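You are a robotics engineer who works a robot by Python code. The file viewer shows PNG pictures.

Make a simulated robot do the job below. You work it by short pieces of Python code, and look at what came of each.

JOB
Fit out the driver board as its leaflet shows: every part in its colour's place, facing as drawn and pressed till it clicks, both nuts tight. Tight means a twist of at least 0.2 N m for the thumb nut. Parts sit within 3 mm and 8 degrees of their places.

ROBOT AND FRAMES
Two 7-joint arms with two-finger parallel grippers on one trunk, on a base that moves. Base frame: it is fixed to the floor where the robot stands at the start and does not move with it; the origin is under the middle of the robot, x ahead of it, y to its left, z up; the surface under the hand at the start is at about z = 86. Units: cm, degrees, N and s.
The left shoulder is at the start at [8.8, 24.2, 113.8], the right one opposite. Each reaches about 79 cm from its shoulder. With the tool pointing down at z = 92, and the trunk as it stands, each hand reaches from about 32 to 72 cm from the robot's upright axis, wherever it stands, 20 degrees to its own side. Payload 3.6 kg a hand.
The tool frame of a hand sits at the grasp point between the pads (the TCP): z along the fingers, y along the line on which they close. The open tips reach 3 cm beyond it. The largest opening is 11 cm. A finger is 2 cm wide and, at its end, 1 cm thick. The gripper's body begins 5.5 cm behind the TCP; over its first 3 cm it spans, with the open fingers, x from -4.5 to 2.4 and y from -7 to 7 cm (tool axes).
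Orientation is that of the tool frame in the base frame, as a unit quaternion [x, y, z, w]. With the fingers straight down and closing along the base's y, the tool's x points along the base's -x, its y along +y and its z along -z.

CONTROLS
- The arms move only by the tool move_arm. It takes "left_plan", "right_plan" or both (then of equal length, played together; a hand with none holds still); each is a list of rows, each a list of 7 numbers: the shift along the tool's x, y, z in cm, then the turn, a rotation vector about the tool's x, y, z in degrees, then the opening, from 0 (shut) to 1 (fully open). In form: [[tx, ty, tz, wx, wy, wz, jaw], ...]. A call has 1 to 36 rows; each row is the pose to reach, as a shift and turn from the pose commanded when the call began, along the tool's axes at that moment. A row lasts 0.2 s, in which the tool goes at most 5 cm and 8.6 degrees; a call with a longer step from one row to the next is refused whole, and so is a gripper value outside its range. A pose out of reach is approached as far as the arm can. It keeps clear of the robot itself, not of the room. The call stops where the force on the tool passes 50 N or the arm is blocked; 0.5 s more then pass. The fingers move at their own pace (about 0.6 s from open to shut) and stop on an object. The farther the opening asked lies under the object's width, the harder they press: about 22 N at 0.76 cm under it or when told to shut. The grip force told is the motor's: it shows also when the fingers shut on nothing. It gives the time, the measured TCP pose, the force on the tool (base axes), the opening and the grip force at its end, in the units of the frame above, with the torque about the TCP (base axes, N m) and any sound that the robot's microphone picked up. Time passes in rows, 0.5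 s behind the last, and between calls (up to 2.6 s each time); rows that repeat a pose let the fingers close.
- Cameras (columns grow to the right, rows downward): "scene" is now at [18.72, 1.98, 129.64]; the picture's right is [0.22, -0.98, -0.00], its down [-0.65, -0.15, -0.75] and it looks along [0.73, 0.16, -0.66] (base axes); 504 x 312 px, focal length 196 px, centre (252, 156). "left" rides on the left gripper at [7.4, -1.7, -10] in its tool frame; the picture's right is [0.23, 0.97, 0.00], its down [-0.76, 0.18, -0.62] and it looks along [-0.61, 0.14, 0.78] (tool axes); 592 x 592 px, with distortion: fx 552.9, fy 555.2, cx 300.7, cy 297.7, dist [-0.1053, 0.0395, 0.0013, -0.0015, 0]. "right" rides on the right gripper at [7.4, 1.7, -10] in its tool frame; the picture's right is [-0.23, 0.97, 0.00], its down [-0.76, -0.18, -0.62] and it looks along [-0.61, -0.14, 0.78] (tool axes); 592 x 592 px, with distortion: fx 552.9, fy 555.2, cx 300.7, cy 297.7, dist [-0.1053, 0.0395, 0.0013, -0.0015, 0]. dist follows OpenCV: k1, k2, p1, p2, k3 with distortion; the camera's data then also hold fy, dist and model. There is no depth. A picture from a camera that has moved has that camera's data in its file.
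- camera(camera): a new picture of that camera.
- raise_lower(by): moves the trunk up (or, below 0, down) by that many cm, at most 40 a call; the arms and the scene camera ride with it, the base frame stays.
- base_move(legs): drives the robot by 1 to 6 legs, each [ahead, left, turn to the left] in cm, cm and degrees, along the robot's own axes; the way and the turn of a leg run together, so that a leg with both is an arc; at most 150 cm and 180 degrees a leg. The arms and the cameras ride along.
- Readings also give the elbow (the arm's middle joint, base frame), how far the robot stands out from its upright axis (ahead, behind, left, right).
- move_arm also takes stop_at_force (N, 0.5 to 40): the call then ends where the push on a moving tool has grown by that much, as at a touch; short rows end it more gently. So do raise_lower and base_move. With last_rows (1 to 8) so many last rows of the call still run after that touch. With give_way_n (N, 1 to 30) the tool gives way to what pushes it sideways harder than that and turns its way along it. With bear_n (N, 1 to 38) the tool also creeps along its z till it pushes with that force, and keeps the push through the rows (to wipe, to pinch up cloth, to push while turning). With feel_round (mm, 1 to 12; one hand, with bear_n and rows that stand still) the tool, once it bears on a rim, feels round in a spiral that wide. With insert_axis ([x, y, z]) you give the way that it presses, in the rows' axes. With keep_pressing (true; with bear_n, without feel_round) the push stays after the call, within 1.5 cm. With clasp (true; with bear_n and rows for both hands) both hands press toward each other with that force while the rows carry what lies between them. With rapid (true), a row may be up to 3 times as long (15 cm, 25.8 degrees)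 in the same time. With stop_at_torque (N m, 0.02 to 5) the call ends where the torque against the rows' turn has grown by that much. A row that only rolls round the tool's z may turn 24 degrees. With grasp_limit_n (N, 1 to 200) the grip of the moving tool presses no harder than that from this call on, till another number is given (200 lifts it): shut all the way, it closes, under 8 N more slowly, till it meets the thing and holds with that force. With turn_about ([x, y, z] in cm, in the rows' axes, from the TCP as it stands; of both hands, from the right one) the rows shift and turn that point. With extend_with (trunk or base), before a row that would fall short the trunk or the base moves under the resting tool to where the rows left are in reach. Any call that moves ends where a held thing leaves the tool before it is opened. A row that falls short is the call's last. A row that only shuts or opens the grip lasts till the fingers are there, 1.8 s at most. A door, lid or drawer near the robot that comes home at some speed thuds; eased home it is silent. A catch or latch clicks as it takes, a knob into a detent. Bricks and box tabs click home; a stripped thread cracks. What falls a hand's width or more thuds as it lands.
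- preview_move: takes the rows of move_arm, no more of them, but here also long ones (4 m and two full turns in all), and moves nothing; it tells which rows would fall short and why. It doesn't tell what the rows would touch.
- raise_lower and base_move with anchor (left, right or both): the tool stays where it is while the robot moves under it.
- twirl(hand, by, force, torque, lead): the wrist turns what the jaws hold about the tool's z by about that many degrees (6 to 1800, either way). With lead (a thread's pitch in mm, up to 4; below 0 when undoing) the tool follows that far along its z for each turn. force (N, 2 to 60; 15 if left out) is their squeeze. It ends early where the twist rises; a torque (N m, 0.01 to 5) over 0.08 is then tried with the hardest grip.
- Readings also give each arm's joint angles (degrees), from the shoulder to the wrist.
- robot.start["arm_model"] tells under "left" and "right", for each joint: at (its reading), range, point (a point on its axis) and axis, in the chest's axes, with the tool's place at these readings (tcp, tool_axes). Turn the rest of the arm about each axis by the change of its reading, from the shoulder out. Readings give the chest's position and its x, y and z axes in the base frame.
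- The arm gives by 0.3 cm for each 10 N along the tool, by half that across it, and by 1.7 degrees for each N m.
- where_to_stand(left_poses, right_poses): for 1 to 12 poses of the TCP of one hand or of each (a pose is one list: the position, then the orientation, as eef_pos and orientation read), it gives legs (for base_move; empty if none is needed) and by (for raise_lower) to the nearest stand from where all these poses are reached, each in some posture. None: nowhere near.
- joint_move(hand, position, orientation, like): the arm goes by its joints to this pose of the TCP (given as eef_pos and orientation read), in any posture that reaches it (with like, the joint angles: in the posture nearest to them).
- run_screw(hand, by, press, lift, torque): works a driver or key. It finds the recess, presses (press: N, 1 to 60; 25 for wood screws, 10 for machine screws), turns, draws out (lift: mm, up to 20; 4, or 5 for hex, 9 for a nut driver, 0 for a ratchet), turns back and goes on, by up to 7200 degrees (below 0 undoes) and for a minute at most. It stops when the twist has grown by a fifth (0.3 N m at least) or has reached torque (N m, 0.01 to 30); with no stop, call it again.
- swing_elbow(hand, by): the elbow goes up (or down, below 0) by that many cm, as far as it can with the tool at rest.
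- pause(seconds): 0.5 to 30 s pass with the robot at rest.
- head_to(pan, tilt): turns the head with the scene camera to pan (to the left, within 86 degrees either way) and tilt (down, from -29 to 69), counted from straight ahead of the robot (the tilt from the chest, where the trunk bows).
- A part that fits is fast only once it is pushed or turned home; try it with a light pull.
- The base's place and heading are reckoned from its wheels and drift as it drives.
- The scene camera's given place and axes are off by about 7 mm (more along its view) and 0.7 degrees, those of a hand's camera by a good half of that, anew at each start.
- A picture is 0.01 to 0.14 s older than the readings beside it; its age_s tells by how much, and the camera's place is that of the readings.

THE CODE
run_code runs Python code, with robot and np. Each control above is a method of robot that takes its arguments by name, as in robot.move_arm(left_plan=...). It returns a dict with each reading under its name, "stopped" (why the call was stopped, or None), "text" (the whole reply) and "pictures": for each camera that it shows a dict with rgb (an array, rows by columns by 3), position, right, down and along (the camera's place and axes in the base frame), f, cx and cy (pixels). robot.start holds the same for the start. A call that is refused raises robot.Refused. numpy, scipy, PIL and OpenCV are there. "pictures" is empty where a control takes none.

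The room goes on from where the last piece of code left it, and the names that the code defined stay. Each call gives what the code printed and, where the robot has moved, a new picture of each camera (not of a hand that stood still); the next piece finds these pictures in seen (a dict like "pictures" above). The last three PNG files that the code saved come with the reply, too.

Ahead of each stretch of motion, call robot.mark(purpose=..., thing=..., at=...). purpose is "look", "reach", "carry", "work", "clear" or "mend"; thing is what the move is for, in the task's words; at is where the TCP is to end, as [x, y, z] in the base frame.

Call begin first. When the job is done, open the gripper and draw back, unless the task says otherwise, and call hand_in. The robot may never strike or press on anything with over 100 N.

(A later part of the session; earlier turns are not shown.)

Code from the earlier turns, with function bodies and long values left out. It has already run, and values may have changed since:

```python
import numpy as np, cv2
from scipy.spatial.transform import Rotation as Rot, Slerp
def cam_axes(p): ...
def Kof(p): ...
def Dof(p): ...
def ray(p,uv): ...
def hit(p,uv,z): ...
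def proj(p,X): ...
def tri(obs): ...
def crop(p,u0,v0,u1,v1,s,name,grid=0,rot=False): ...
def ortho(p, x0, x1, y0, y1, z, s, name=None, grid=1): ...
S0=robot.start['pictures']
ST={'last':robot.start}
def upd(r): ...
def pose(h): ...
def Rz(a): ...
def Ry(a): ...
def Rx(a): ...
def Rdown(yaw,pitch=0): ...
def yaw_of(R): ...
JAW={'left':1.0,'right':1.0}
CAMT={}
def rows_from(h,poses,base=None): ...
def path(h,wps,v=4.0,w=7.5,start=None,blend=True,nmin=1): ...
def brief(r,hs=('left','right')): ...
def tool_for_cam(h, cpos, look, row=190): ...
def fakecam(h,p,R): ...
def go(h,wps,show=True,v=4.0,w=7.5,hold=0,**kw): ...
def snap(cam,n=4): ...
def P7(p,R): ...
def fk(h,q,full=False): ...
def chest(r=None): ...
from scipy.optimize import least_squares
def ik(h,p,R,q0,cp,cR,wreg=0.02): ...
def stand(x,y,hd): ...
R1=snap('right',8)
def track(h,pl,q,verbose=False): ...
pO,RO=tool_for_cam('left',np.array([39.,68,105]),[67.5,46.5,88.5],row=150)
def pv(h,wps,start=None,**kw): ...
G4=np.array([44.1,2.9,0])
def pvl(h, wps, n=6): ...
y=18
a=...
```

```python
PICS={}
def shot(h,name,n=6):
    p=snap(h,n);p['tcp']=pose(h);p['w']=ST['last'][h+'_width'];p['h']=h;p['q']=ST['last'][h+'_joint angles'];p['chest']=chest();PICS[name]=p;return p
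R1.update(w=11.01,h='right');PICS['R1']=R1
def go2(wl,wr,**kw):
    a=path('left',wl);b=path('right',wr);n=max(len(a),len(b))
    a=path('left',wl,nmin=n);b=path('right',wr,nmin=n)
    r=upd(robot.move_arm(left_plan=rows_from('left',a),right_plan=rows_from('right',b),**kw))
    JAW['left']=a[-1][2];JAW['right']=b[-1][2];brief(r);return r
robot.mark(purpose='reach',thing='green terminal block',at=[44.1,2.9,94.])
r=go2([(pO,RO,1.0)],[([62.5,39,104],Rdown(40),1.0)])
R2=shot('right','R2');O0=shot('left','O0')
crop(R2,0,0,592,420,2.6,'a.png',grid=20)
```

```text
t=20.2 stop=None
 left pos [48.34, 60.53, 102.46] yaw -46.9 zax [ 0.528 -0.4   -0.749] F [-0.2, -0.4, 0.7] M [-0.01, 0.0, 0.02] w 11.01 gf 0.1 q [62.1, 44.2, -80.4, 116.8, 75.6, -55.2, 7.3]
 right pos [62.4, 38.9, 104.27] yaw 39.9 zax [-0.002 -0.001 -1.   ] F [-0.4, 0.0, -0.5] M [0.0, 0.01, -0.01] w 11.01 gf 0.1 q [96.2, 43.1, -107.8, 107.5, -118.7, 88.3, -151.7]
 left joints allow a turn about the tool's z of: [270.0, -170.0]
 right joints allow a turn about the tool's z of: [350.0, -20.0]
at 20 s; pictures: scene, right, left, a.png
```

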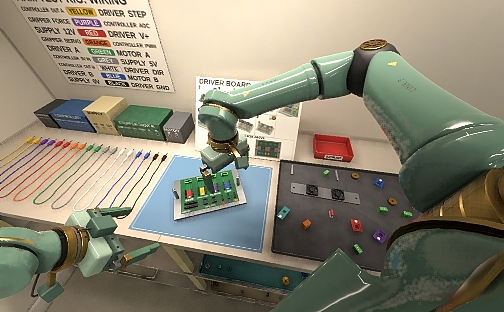

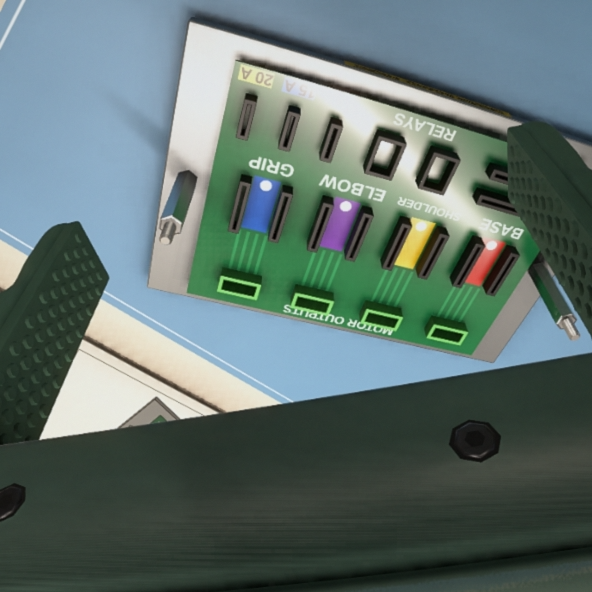

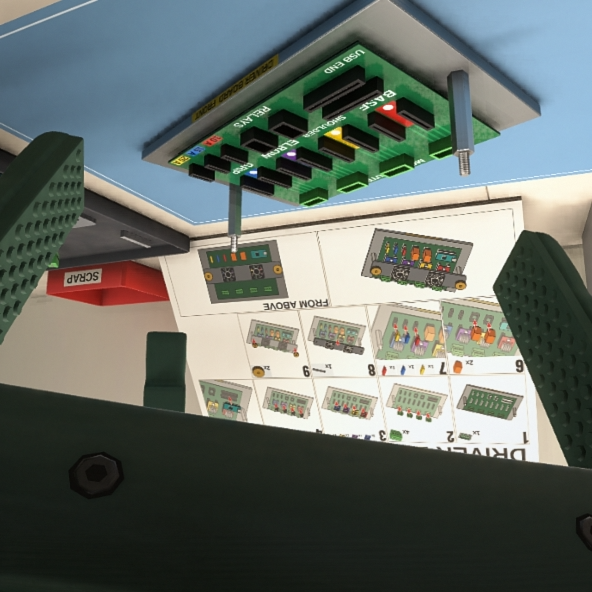

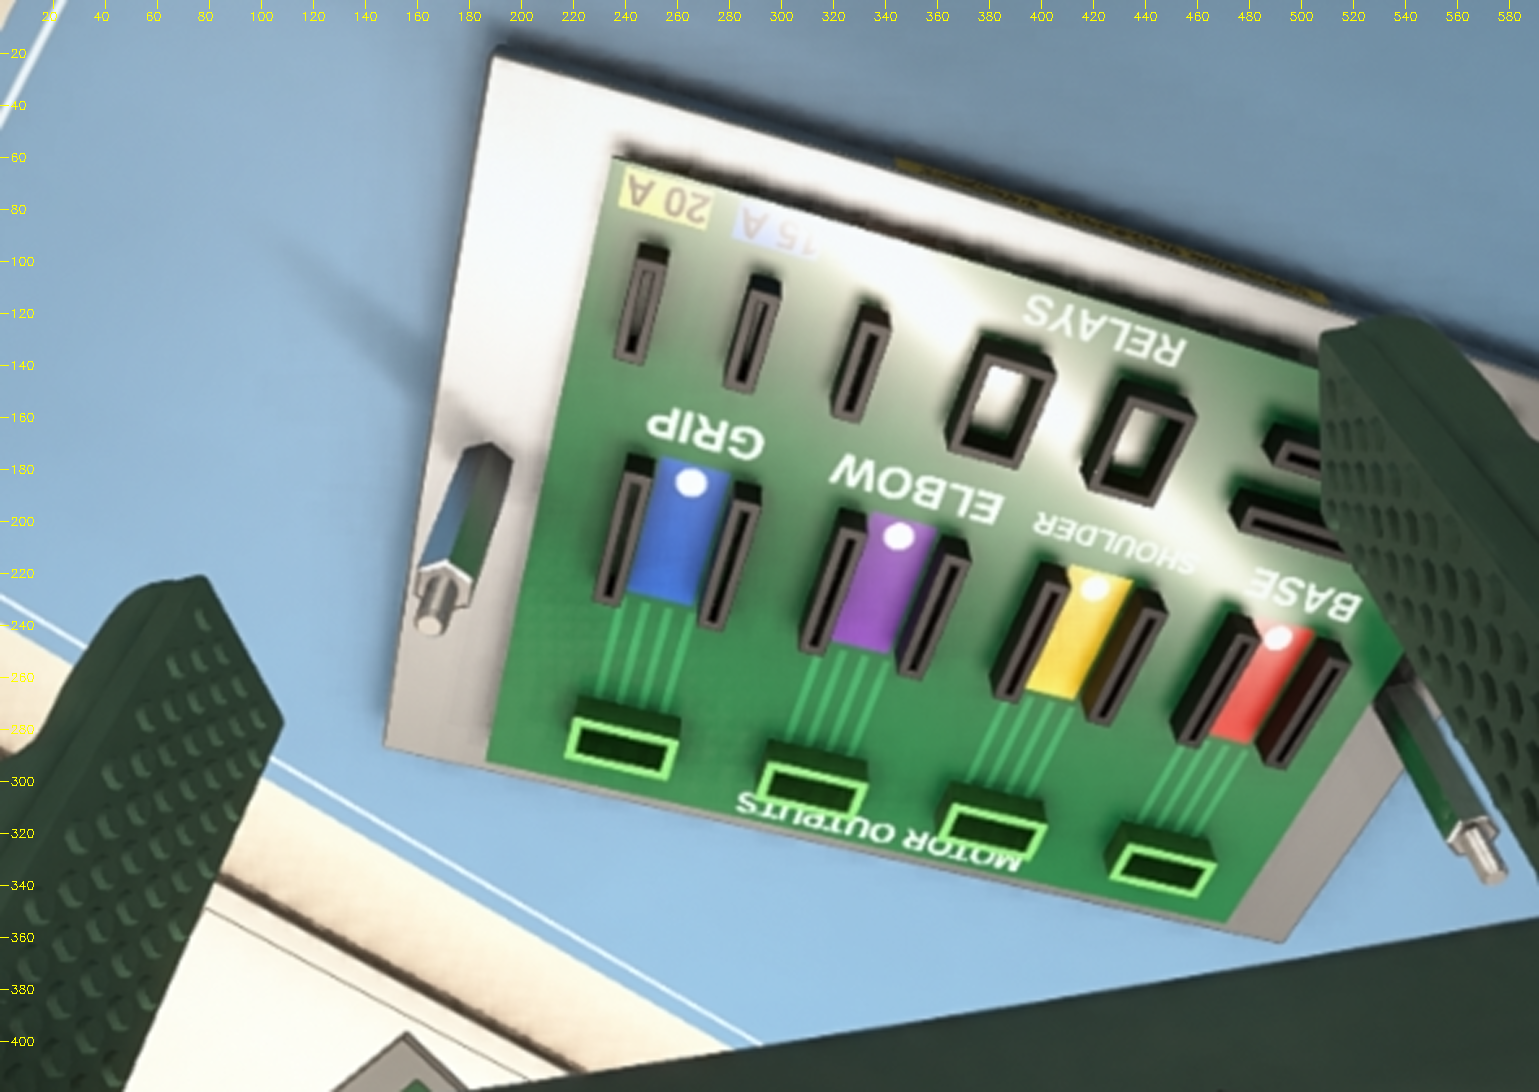

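```python
crop(O0,130,0,550,260,3.6,'a.png',grid=20)
crop(O0,130,300,230,420,6,'b.png',grid=20)
```

```text
at 20 s; pictures: a.png, b.png
```

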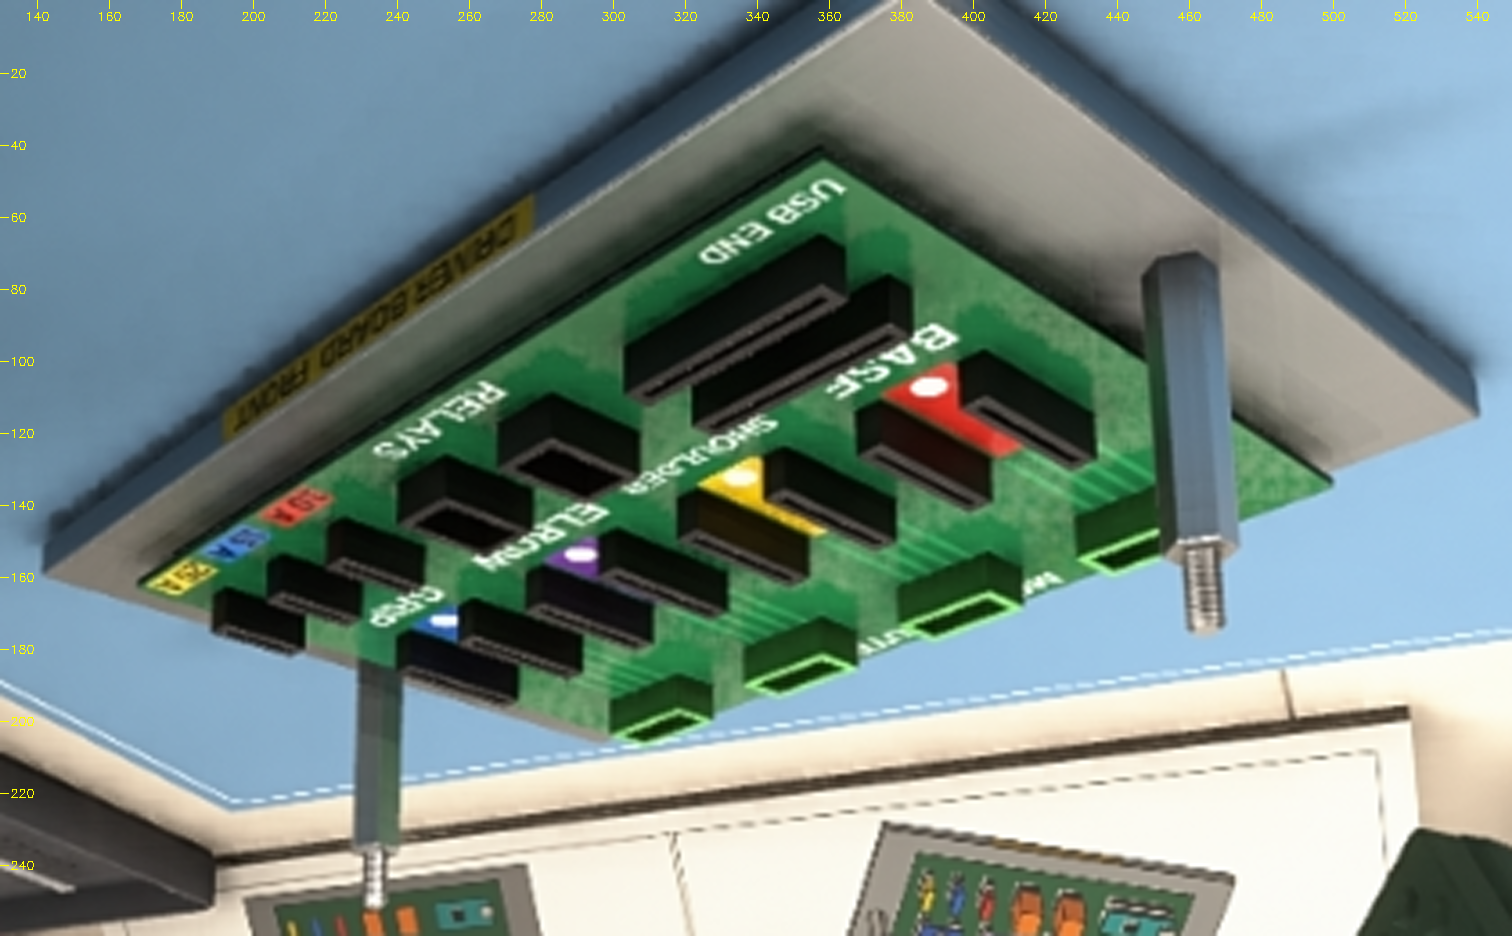

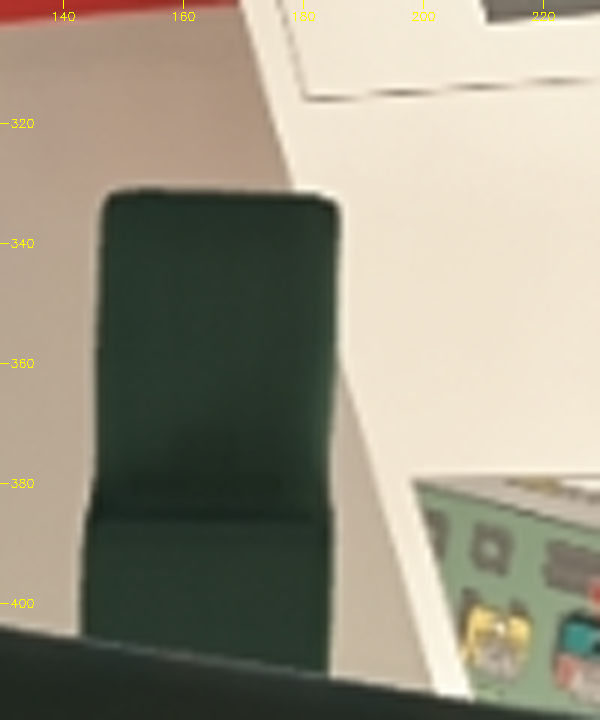

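```python
def px(pt,u0,v0,s): return np.array([u0+pt[0]/s-.5,v0+pt[1]/s-.5])
a=lambda *p:px(p,165,55,4.8); b=lambda *p:px(p,0,0,2.6); c=lambda *p:px(p,130,0,3.6)
OBS={'R1':{'d3':a(356,482),'d2':a(607,505),'d1':a(853,529),'d0':a(1097,554),'cFR':a(196,133),'cFL':a(1334,257),'cBL':a(1159,949),'cBR':a(190,863),
 'pFR':a(51,50),'pFL':a(1477,206),'pBL':a(1259,975),'pBR':a(76,870),'tR':a(71,663),'tL':a(1364,786),
 'T3':a(340,816),'T2':a(576,836),'T1':a(808,856),'T0':a(1038,877),'F2':a(253,295),'F1':a(380,307),'F0':a(506,320),'K1':a(675,338),'K0':a(845,354),'M0':a(1129,338),'M1':a(1110,423),
 'S3R':a(287,557),'S3L':a(414,569),'S0R':a(1030,630),'S0L':a(1149,641)},
 'R2':{'d3':b(691,483),'d2':b(899,536),'d1':b(1095,588),'d0':b(1277,638),'cFR':b(612,157),'cBR':b(487,762),'cBL':b(1226,923),'pFR':b(493,56),'pBR':b(384,744),'pBL':b(1283,942),'tR':b(430,623),'tL':b(1494,875),
 'T3':b(621,745),'T2':b(812,790),'T1':b(993,832),'T0':b(1163,871),'F2':b(640,312),'F1':b(752,342),'F0':b(861,372),'K1':b(1002,409),'K0':b(1143,447),'S3R':b(623,538),'S3L':b(728,566),'S0R':b(1220,688),'S0L':b(1308,712)},
 'O0':{'d3':c(445,621),'d2':c(580,554),'d1':c(741,476),'d0':c(930,386),'cFR':c(138,583),'cFL':c(822,158),'cBL':c(1334,483),'pFR':c(43,572),'pBL':c(1480,413),'tL':c(1206,628),'tR':c(375,906),
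 'T3':c(661,725),'T2':c(801,676),'T1':c(961,614),'K0':c(569,467),'K1':c(465,521),'M0':c(736,343),'S0L':c(1030,428),'S0R':c(925,472)}}
for k in OBS['R1']:
    o=[(PICS[n],OBS[n][k]) for n in OBS if k in OBS[n]]
    if len(o)>1:
        X,e=tri(o);print(k,X.round(2),[x.tolist() for x in e])
for n in ('R1','R2'):
    p=PICS[n];print(p['tcp'][1].T@(p['position']-p['tcp'][0]),Rot.from_matrix((p['tcp'][1]@CAMT['right'][1]).T@cam_axes(p)).as_rotvec(degrees=True))
```

```text
d3 [68.61 40.08 87.76] [[0.9, 2.1], [0.7, 5.3], [-5.3, -2.8]]
d2 [67.79 44.49 87.69] [[1.1, 2.1], [0.3, 5.0], [-5.6, -3.2]]
d1 [67.   48.9  87.61] [[1.7, 2.3], [-0.3, 4.6], [-6.2, -3.7]]
d0 [66.18 53.33 87.56] [[1.9, 2.4], [-0.3, 4.2], [-6.7, -4.1]]
cFR [63.37 36.13 87.72] [[0.4, 2.1], [1.1, 6.0], [-5.4, -2.1]]
cFL [59.98 55.12 87.51] [[1.4, 3.7], [-5.5, -2.8]]
cBL [73.84 57.86 87.46] [[1.9, 2.2], [0.2, 3.2], [-5.7, -4.2]]
cBR [77.16 38.64 87.58] [[0.2, -0.1], [-0.3, 0.1]]
pFR [62.89 33.51 86.95] [[0.6, 1.6], [0.5, 5.7], [-4.7, -1.5]]
pBL [74.33 60.51 86.57] [[2.1, 2.1], [0.1, 3.2], [-6.1, -4.5]]
pBR [79.17 36.37 85.83] [[-0.2, 0.1], [0.4, -0.1]]
tR [70.55 36.26 93.12] [[1.0, 2.7], [1.6, 6.9], [-5.6, -3.1]]
tL [66.64 57.72 92.82] [[2.7, 2.3], [-0.3, 4.4], [-7.2, -5.2]]
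T3 [74.94 41.3  88.5 ] [[1.0, 2.0], [1.0, 5.5], [-5.1, -3.5]]
T2 [74.11 45.73 88.52] [[1.3, 2.4], [0.8, 4.9], [-5.6, -3.9]]
T1 [73.31 50.15 88.43] [[1.7, 2.6], [0.4, 3.9], [-5.6, -4.0]]
T0 [72.15 54.23 88.6 ] [[0.1, -0.1], [-0.1, 0.2]]
F2 [65.4  37.54 88.22] [[0.0, -0.5], [-0.2, 0.8]]
F1 [64.93 39.63 88.4 ] [[0.0, -0.6], [-0.2, 0.9]]
F0 [64.49 41.7  88.55] [[0.1, -0.7], [-0.3, 1.1]]
K1 [64.17 44.64 88.44] [[1.2, 1.5], [-0.2, 5.9], [-5.7, -2.9]]
K0 [63.59 47.53 88.44] [[1.8, 1.6], [-1.0, 6.1], [-6.6, -3.4]]
M0 [62.15 52.13 88.34] [[1.7, 4.3], [-5.9, -3.0]]
S3R [69.95 39.11 88.18] [[0.2, -0.4], [-0.5, 0.6]]
S3L [69.56 41.33 88.17] [[0.1, -0.2], [-0.2, 0.3]]
S0R [67.55 52.48 88.36] [[2.1, 1.7], [-0.7, 4.6], [-6.1, -3.8]]
S0L [67.15 54.69 88.34] [[2.5, 2.1], [-0.8, 4.2], [-6.8, -4.2]]
[  7.44288028   1.6408241  -10.04414901] [-0.03517016  0.03261308  0.11571875]
[ 7.39909987  1.79457772 -9.96488394] [ 0.18194118 -0.00284611  0.07123882]
at 20 s; pictures: none, as the robot has not moved
```

```python
def nomcam(h):
    s=1 if h=='left' else -1
    R=np.array([[.2250*s,.9744,0],[-.7621,.1760*s,-.6230],[-.6070,.1402*s,.7822]]).T
    u,_,vt=np.linalg.svd(R);return np.array([7.4,-1.7*s,-10.]),u@vt
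NOM={h:nomcam(h) for h in ('left','right')}
def mkcam(base,pos,Rc):
    c=dict(base);c.update(position=np.array(pos),right=Rc[:,0],down=Rc[:,1],along=Rc[:,2]);return c
ct=mkcam(R2,*NOM['right'])
pts=[[sx,sy*5.5,3] for sy in (-1,1) for sx in (1,-1)]
print(proj(ct,pts).round(1))
print(proj(mkcam(O0,*NOM['left']),pts).round(1))
crop(R1,0,200,140,460,5,'a.png',grid=20)
crop(R1,480,100,592,360,5,'b.png',grid=20)
```

```text
[[ 98.9 226.8]
 [128.1 283.2]
 [505.8 141.9]
 [506.6 210.3]]
[[ 94.7 141.6]
 [ 94.1 210.1]
 [501.8 227. ]
 [472.8 283.3]]
at 20 s; pictures: a.png, b.png
```

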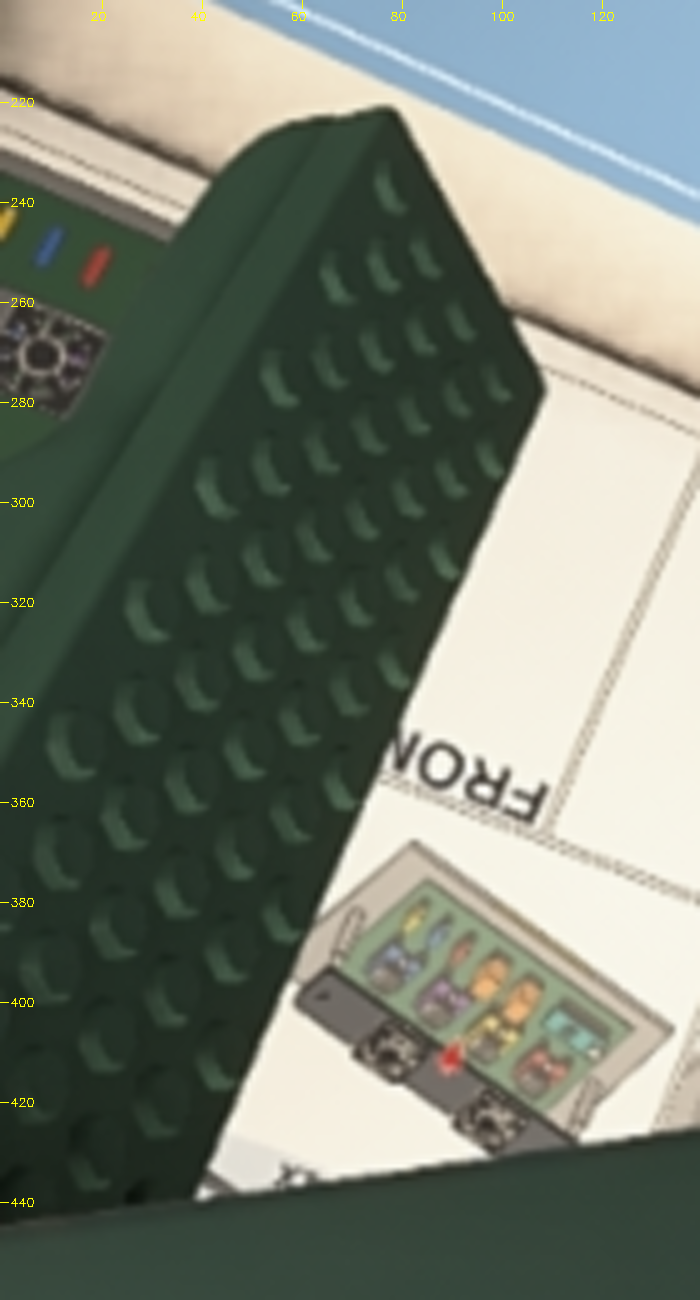

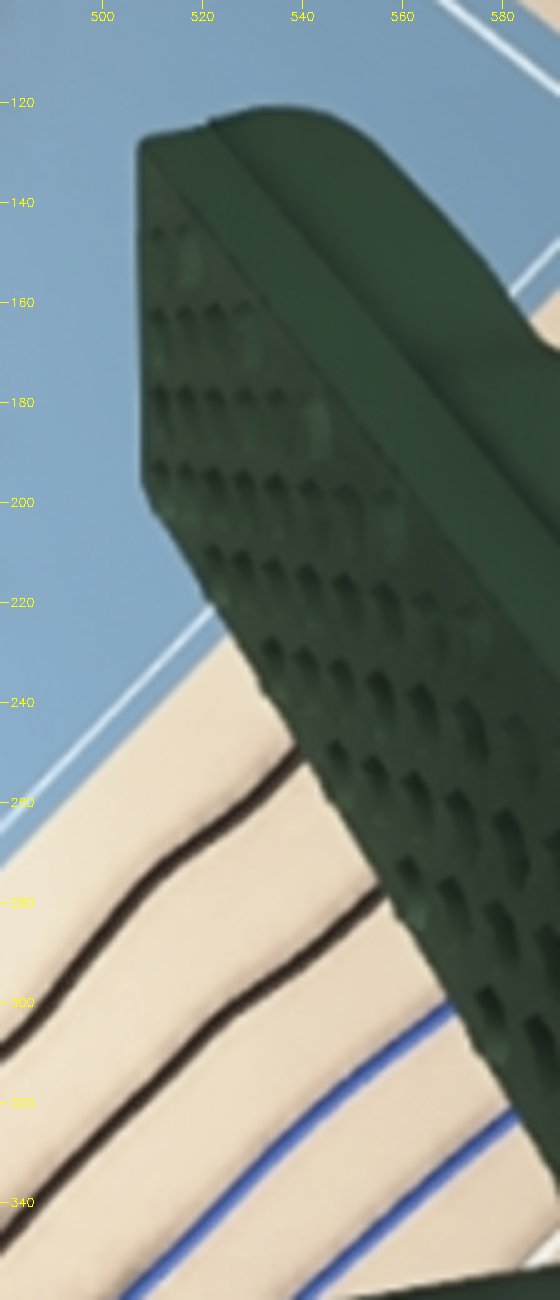

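```python
wp=[([61,14,101],Rdown(26),.65),([50,2,95.5],Rdown(18),.45),(G4+[0,0,94],Rdown(18),.4)]
if pv('right',wp):
    r=go('right',wp)
    A=shot('right','G4a')
    crop(A,100,0,500,340,3.4,'a.png',grid=20)
```

```text
14 every row is in reach
t=23.8 stop=None
 right pos [44.5, 2.71, 93.69] yaw 18.2 zax [ 0.002 -0.002 -1.   ] F [-0.4, 0.3, 0.5] M [0.01, -0.01, -0.03] w 4.49 gf 0.0 q [66.1, 113.0, -125.4, 139.4, -152.5, 53.6, -139.4]
 right joints allow a turn about the tool's z of: [360.0, -60.0]
at 24 s; pictures: scene, right, a.png
```

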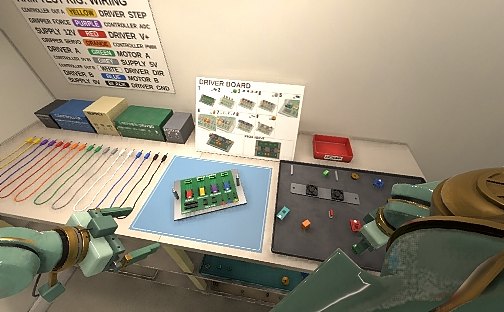

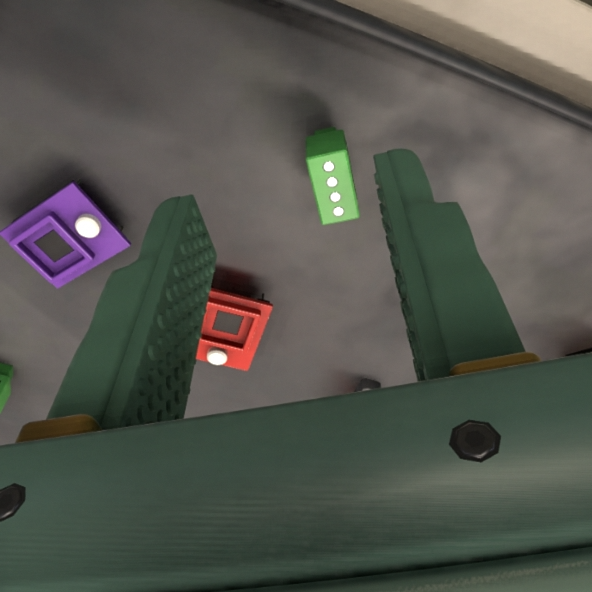

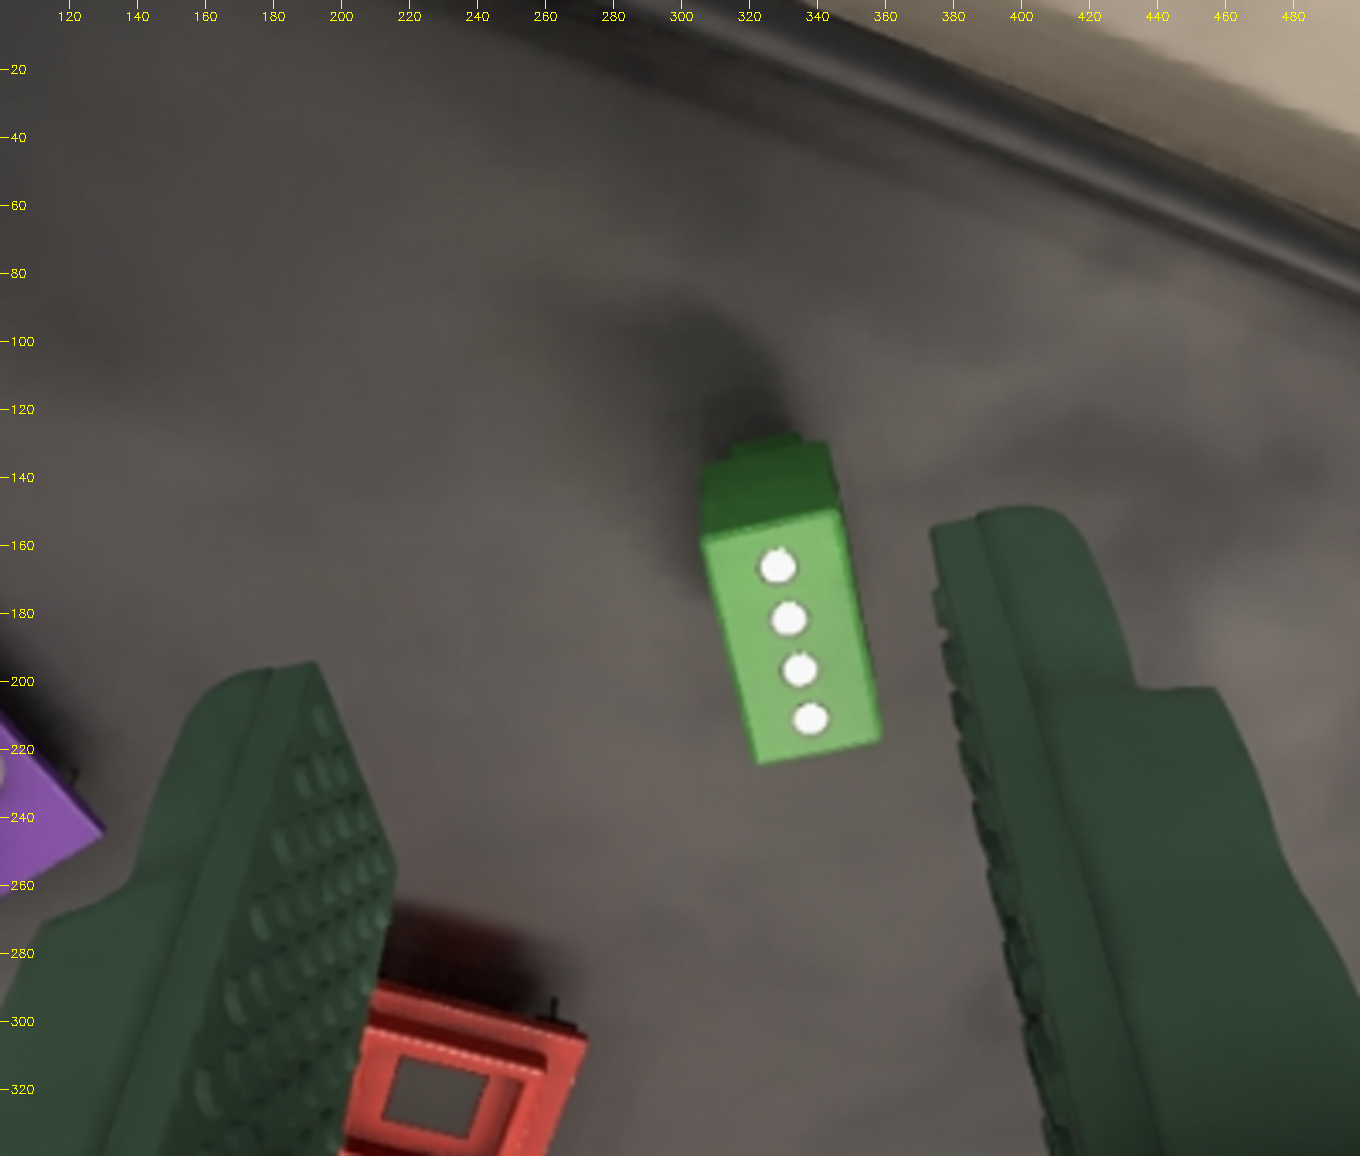

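```python
crop(A,0,170,290,390,5,'a.png',grid=20)
crop(S0['right'],400,0,592,170,7,'b.png',grid=20)
crop(A,290,115,400,235,10,'c.png',grid=10)
```

```text
at 24 s; pictures: a.png, b.png, c.png
```

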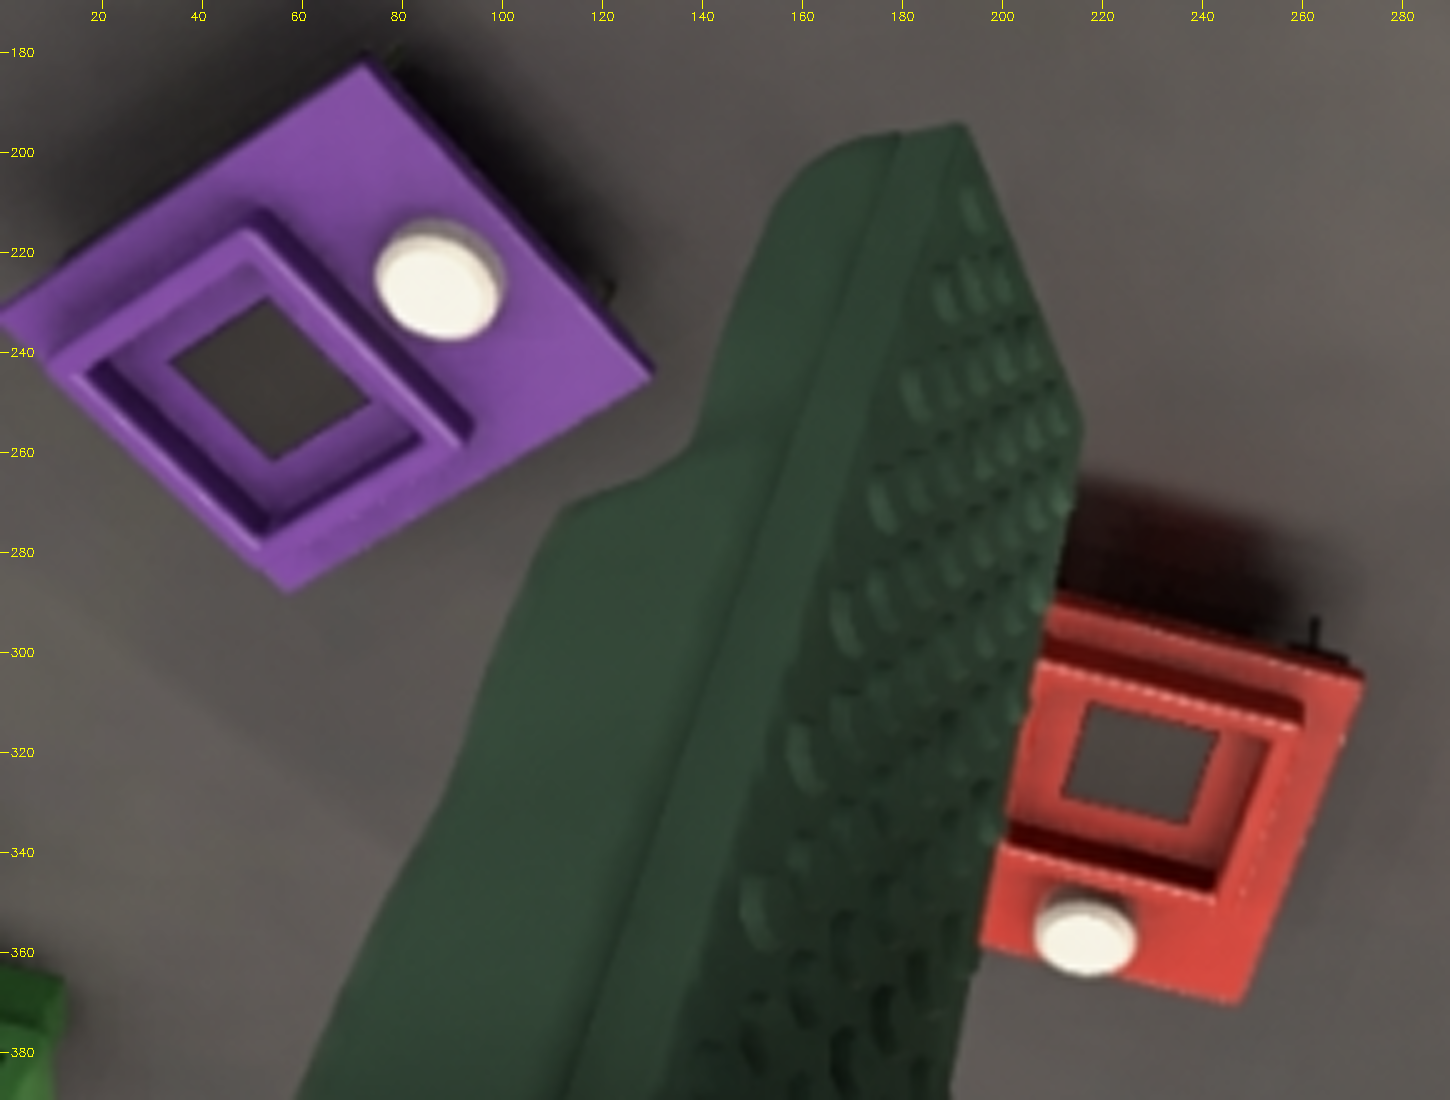

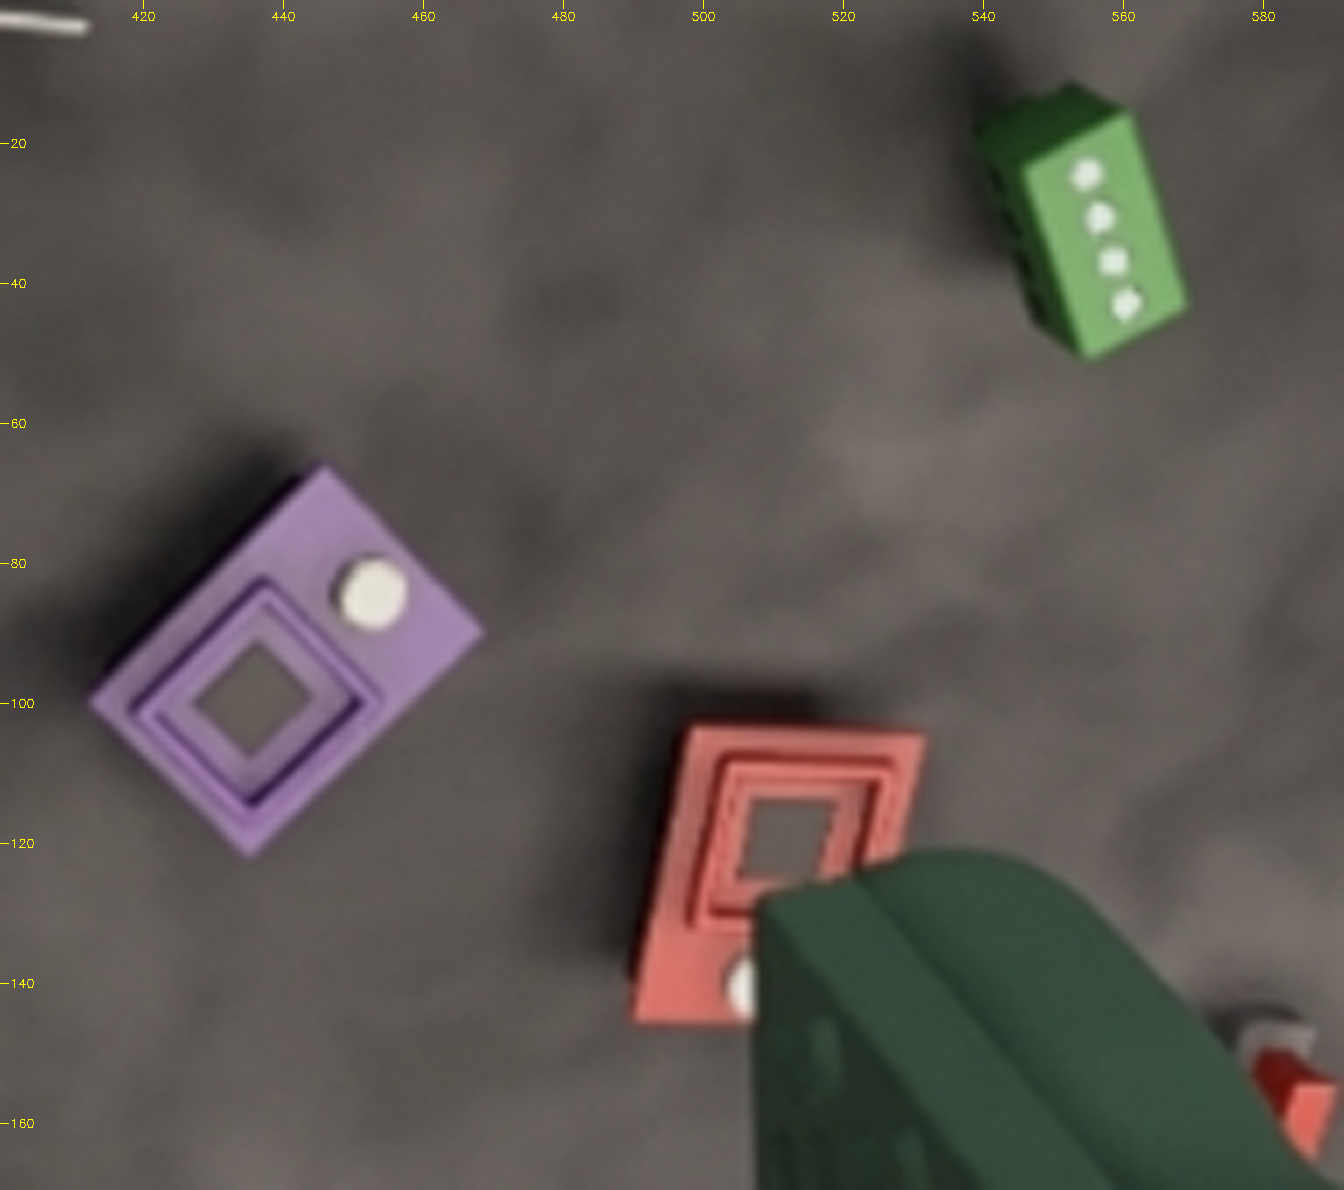

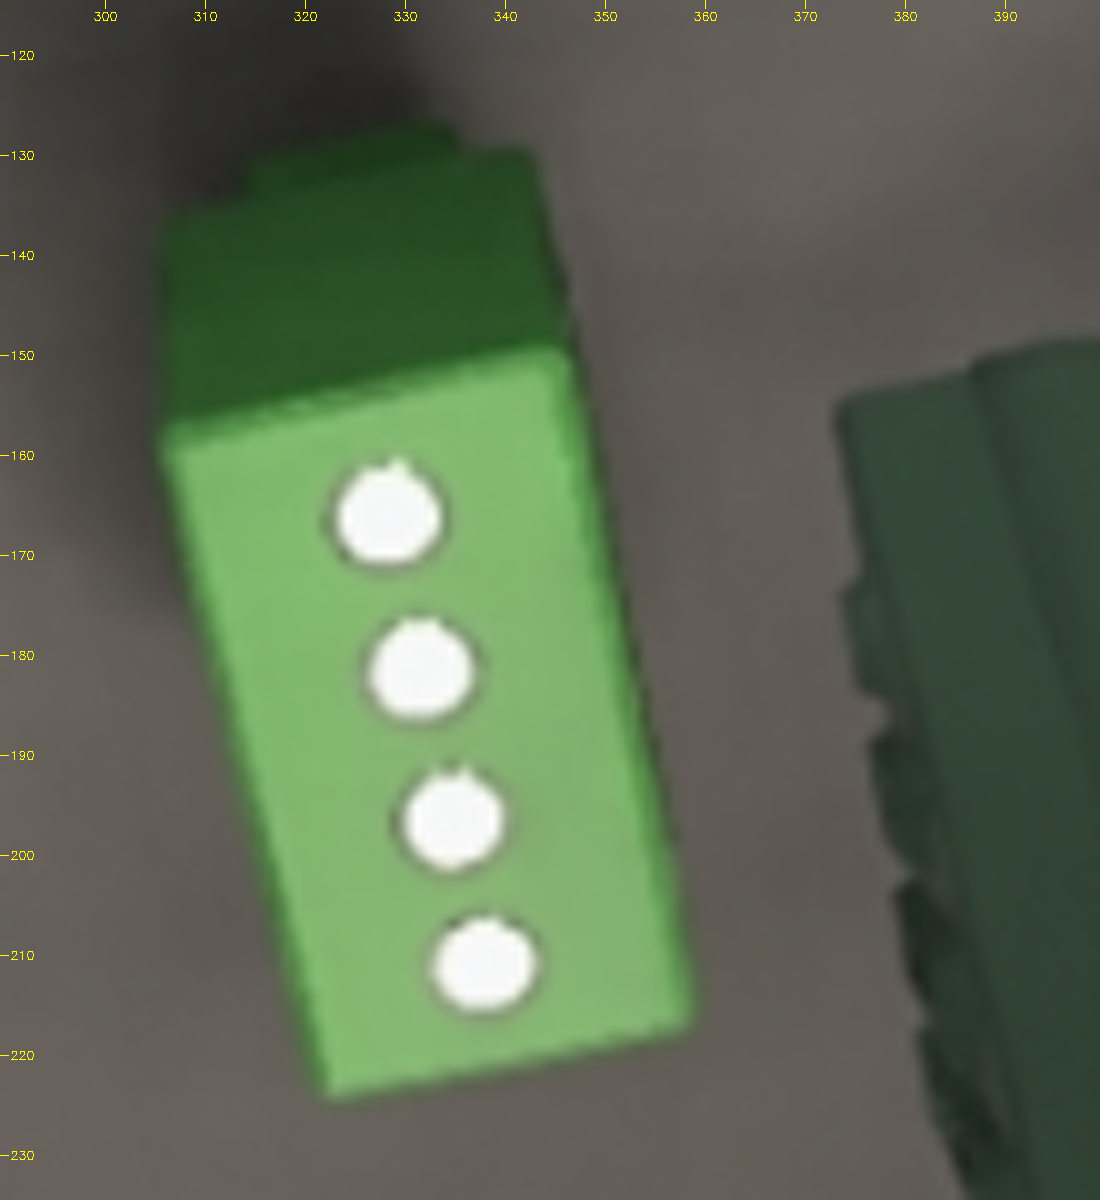

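```python
for h in ('left','right'):
    s=dict(S0[h]);s.update(h=h,w=11.01,tcp=(np.array(robot.start[h+'_eef_pos']),Rot.from_quat(robot.start[h+'_orientation']).as_matrix()),old=True);PICS['S0'+h[0]]=s
a=lambda *p:px(p,0,170,5); b=lambda *p:px(p,400,0,7); c=lambda *p:px(p,290,115,10)
OBS['G4a']={'u1':a(364,64),'u2':a(657,378),'u3':a(288,595),'u4':a(-3,319),'uc':a(270,380),'uk':a(437,288),'r1':a(1366,682),'rc':a(1141,762),
  'g1':c(389,516),'g2':c(421,669),'g3':c(453,820),'g4':c(485,964)}
OBS['S0r']={'u1':b(325,464),'u2':b(487,632),'u3':b(248,860),'u4':b(87,702),'uc':b(252,700),'uk':b(374,595),'r1':b(928,734),'rc':b(786,838),
  'g1':b(1087,174),'g2':b(1100,217),'g3':b(1113,262),'g4':b(1126,304)}
# finger corners: (hand, width, sx, sy, uv)
FING=[('right',11.01,1,-1,(78.0,219.3)),('right',11.01,-1,-1,(108.6,277.3)),('right',11.01,1,1,(506.8,127.3)),('right',11.01,-1,1,(507.7,197.0)),
      ('right',4.49,1,-1,(192.3,193.7)),('right',4.49,-1,-1,(216.6,254.5)),('right',4.49,1,1,(372.6,154.3))]
def pj(c):
    x=c[:,0]/c[:,2];y=c[:,1]/c[:,2];r2=x*x+y*y;D=(-0.1053,0.0395,0.0013,-0.0015)
    k=1+D[0]*r2+D[1]*r2*r2
    return np.c_[552.9*(x*k+2*D[2]*x*y+D[3]*(r2+2*x*x))+300.7,555.2*(y*k+D[2]*(r2+2*y*y)+2*D[3]*x*y)+297.7]
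def rv(d): return cv2.Rodrigues(np.radians(np.array(d,float)))[0]
def tcp_est(p):
    # blend of the TCP reading and the camera's given place
    t,R=p['tcp'];ct,cR_=NOM[p['h']]
    R2=cam_axes(p)@cR_.T;t2=np.array(p['position'])-R2@ct
    u,_,vt=np.linalg.svd(R+R2);return (t*.5+t2*.5),u@vt
def BA(planes=(('d0','d1','d2','d3','cFR','cFL','cBL','cBR'),('pFR','pFL','pBL','pBR'),('T0','T1','T2','T3'),('tL','tR'),('u1','u2','u3','u4','r1'),('g1','g2','g3','g4'),('S0L','S0R','S3L','S3R'),('F0','F1','F2'))):
    names=list(OBS);keys=sorted({k for n in names for k in OBS[n] if sum(k in OBS[m] for m in names)>1})
    X0=[]
    for k in keys:
        o=[(PICS[n],OBS[n][k]) for n in names if k in OBS[n] and not PICS[n].get('old')]
        X0.append(tri(o)[0] if len(o)>1 else hit(o[0][0],o[0][1],87.5))
    T={n:tcp_est(PICS[n]) for n in names}
    def unpack(x):
        he={h:(NOM[h][0]+x[6*i:6*i+3],rv(x[6*i+3:6*i+6])@NOM[h][1]) for i,h in enumerate(('right','left'))}
        return he,x[12:15],x[15:18],x[18:18+6*len(names)].reshape(-1,6),x[18+6*len(names):].reshape(-1,3)
    def f(x,rep=False):
        he,fg,old,dp,X=unpack(x);res=[x[0:3]/.35,x[3:6]/.35,x[6:9]/.35,x[9:12]/.35,(fg-[1.02,0.08,2.8])/[.1,.1,.4],old/3,(dp[:,:3]/.06).ravel(),(dp[:,3:]/.07).ravel()]
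        for i,n in enumerate(names):
            t,R=T[n];t=t+dp[i,:3];R=rv(dp[i,3:])@R
            if PICS[n].get('old'): t=Rz(old[2])@t+[old[0],old[1],0];R=Rz(old[2])@R
            ct,cr=he[PICS[n]['h']];ks=[k for k in OBS[n] if k in keys]
            e=pj((X[[keys.index(k) for k in ks]]-(t+R@ct))@(R@cr))-np.array([OBS[n][k] for k in ks]);res.append(e.ravel()/.35)
            if rep: print(n,'rms',np.sqrt((e**2).mean()).round(2),dp[i].round(2))
        for h,w,sx,sy,uv in FING:
            ct,cr=he[h];e=pj((np.array([[sx*fg[0],sy*(w/2+fg[1]),fg[2]]])-ct)@cr)[0]-uv;res.append(e/.6)
            if rep: print(e.round(1),end='')
        for pl in planes:
            z=X[[keys.index(k) for k in pl if k in keys],2];res.append((z-z.mean())/.01)
        return np.concatenate(res)
    x0=np.r_[np.zeros(12),1.02,.08,2.8,-.5,-1.5,0,np.zeros(6*len(names)),np.ravel(X0)]
    s=least_squares(f,x0);f(s.x,True)
    sd=np.sqrt(np.diag(np.linalg.inv(s.jac.T@s.jac)))
    print('\nHE',s.x[:12].round(2),'\nsd',sd[:18].round(2),'\nfinger',s.x[12:15].round(2),'old',s.x[15:18].round(2))
    he,fg,old,dp,X=unpack(s.x)
    return he,fg,old,dict(zip(names,dp)),dict(zip(keys,X)),dict(zip(keys,sd[18+6*len(names):].reshape(-1,3)))
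HE,FG,OLD,DP,PT,PS=BA()
for k in PT: print(k,PT[k].round(2),PS[k].round(2))
```

```text
R1 rms 0.28 [-0.05  0.01  0.03 -0.    0.01 -0.01]
R2 rms 0.22 [ 0.03  0.01 -0.03 -0.01 -0.01  0.02]
O0 rms 0.3 [ 0.02 -0.02 -0.    0.01  0.01 -0.01]
G4a rms 0.03 [ 0.  0.  0.  0.  0. -0.]
S0r rms 0.08 [-0. -0. -0. -0.  0.  0.]
[-0.1  0.5][ 0.1 -0.5][-0.2 -0.1][0.  0.4][ 0.2 -0.3][-0.2  0.1][0.2 0. ]
HE [-0.6   0.19  0.04 -0.    0.07  0.2  -0.62  0.    0.59  0.14  0.31  0.2 ] 
sd [0.04 0.04 0.22 0.13 0.14 0.09 0.21 0.12 0.19 0.13 0.12 0.11 0.01 0.02
 0.22 0.13 0.19 0.16] 
finger [0.97 0.08 2.68] old [-0.01 -0.21 -0.06]
F0 [64.77 42.08 88.72] [0.1  0.07 0.28]
F1 [65.16 40.02 88.72] [0.1  0.07 0.28]
F2 [65.55 37.95 88.72] [0.11 0.06 0.28]
K0 [63.65 47.68 88.72] [0.09 0.07 0.25]
K1 [64.23 44.84 88.67] [0.09 0.07 0.25]
M0 [62.11 52.17 88.67] [0.09 0.09 0.25]
S0L [67.16 54.66 88.7 ] [0.11 0.1  0.25]
S0R [67.54 52.49 88.7 ] [0.11 0.09 0.25]
S3L [69.64 41.66 88.7 ] [0.11 0.07 0.25]
S3R [70.01 39.49 88.7 ] [0.11 0.07 0.25]
T0 [72.42 54.52 88.74] [0.13 0.1  0.25]
T1 [73.22 50.18 88.74] [0.13 0.09 0.25]
T2 [74.04 45.84 88.75] [0.13 0.08 0.25]
T3 [74.82 41.49 88.74] [0.13 0.07 0.25]
cBL [73.71 57.7  87.89] [0.13 0.11 0.25]
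cBR [77.25 39.02 87.9 ] [0.14 0.07 0.25]
cFL [59.95 55.1  87.9 ] [0.09 0.1  0.25]
cFR [63.47 36.45 87.89] [0.09 0.06 0.25]
d0 [66.23 53.33 87.9 ] [0.1  0.09 0.25]
d1 [67.03 49.01 87.9 ] [0.1  0.08 0.25]
d2 [67.83 44.67 87.91] [0.1  0.07 0.25]
d3 [68.67 40.33 87.91] [0.11 0.07 0.25]
g1 [44.21  3.79 88.98] [0.1  0.06 0.29]
g2 [44.68  3.94 88.98] [0.11 0.06 0.29]
g3 [45.16  4.09 88.98] [0.11 0.06 0.29]
g4 [45.64  4.25 88.98] [0.12 0.07 0.29]
pBL [74.23 60.3  86.99] [0.14 0.12 0.26]
pBR [78.6  36.76 86.99] [0.15 0.08 0.26]
pFR [63.04 33.86 86.99] [0.09 0.07 0.26]
r1 [50.43  2.5  87.86] [0.11 0.06 0.26]
rc [51.35  0.84 87.86] [0.13 0.06 0.27]
tL [66.66 57.58 93.13] [0.1  0.11 0.24]
tR [70.6  36.53 93.13] [0.11 0.06 0.24]
u1 [45.92 -4.15 87.86] [0.09 0.07 0.26]
u2 [48.18 -2.49 87.86] [0.1  0.07 0.26]
u3 [50.3  -5.43 87.86] [0.11 0.08 0.26]
u4 [48.04 -7.04 87.86] [0.1  0.08 0.26]
uc [48.4  -5.2  87.87] [0.1  0.08 0.26]
uk [47.38 -3.79 88.16] [0.1  0.07 0.26]
at 24 s; pictures: none, as the robot has not moved
```

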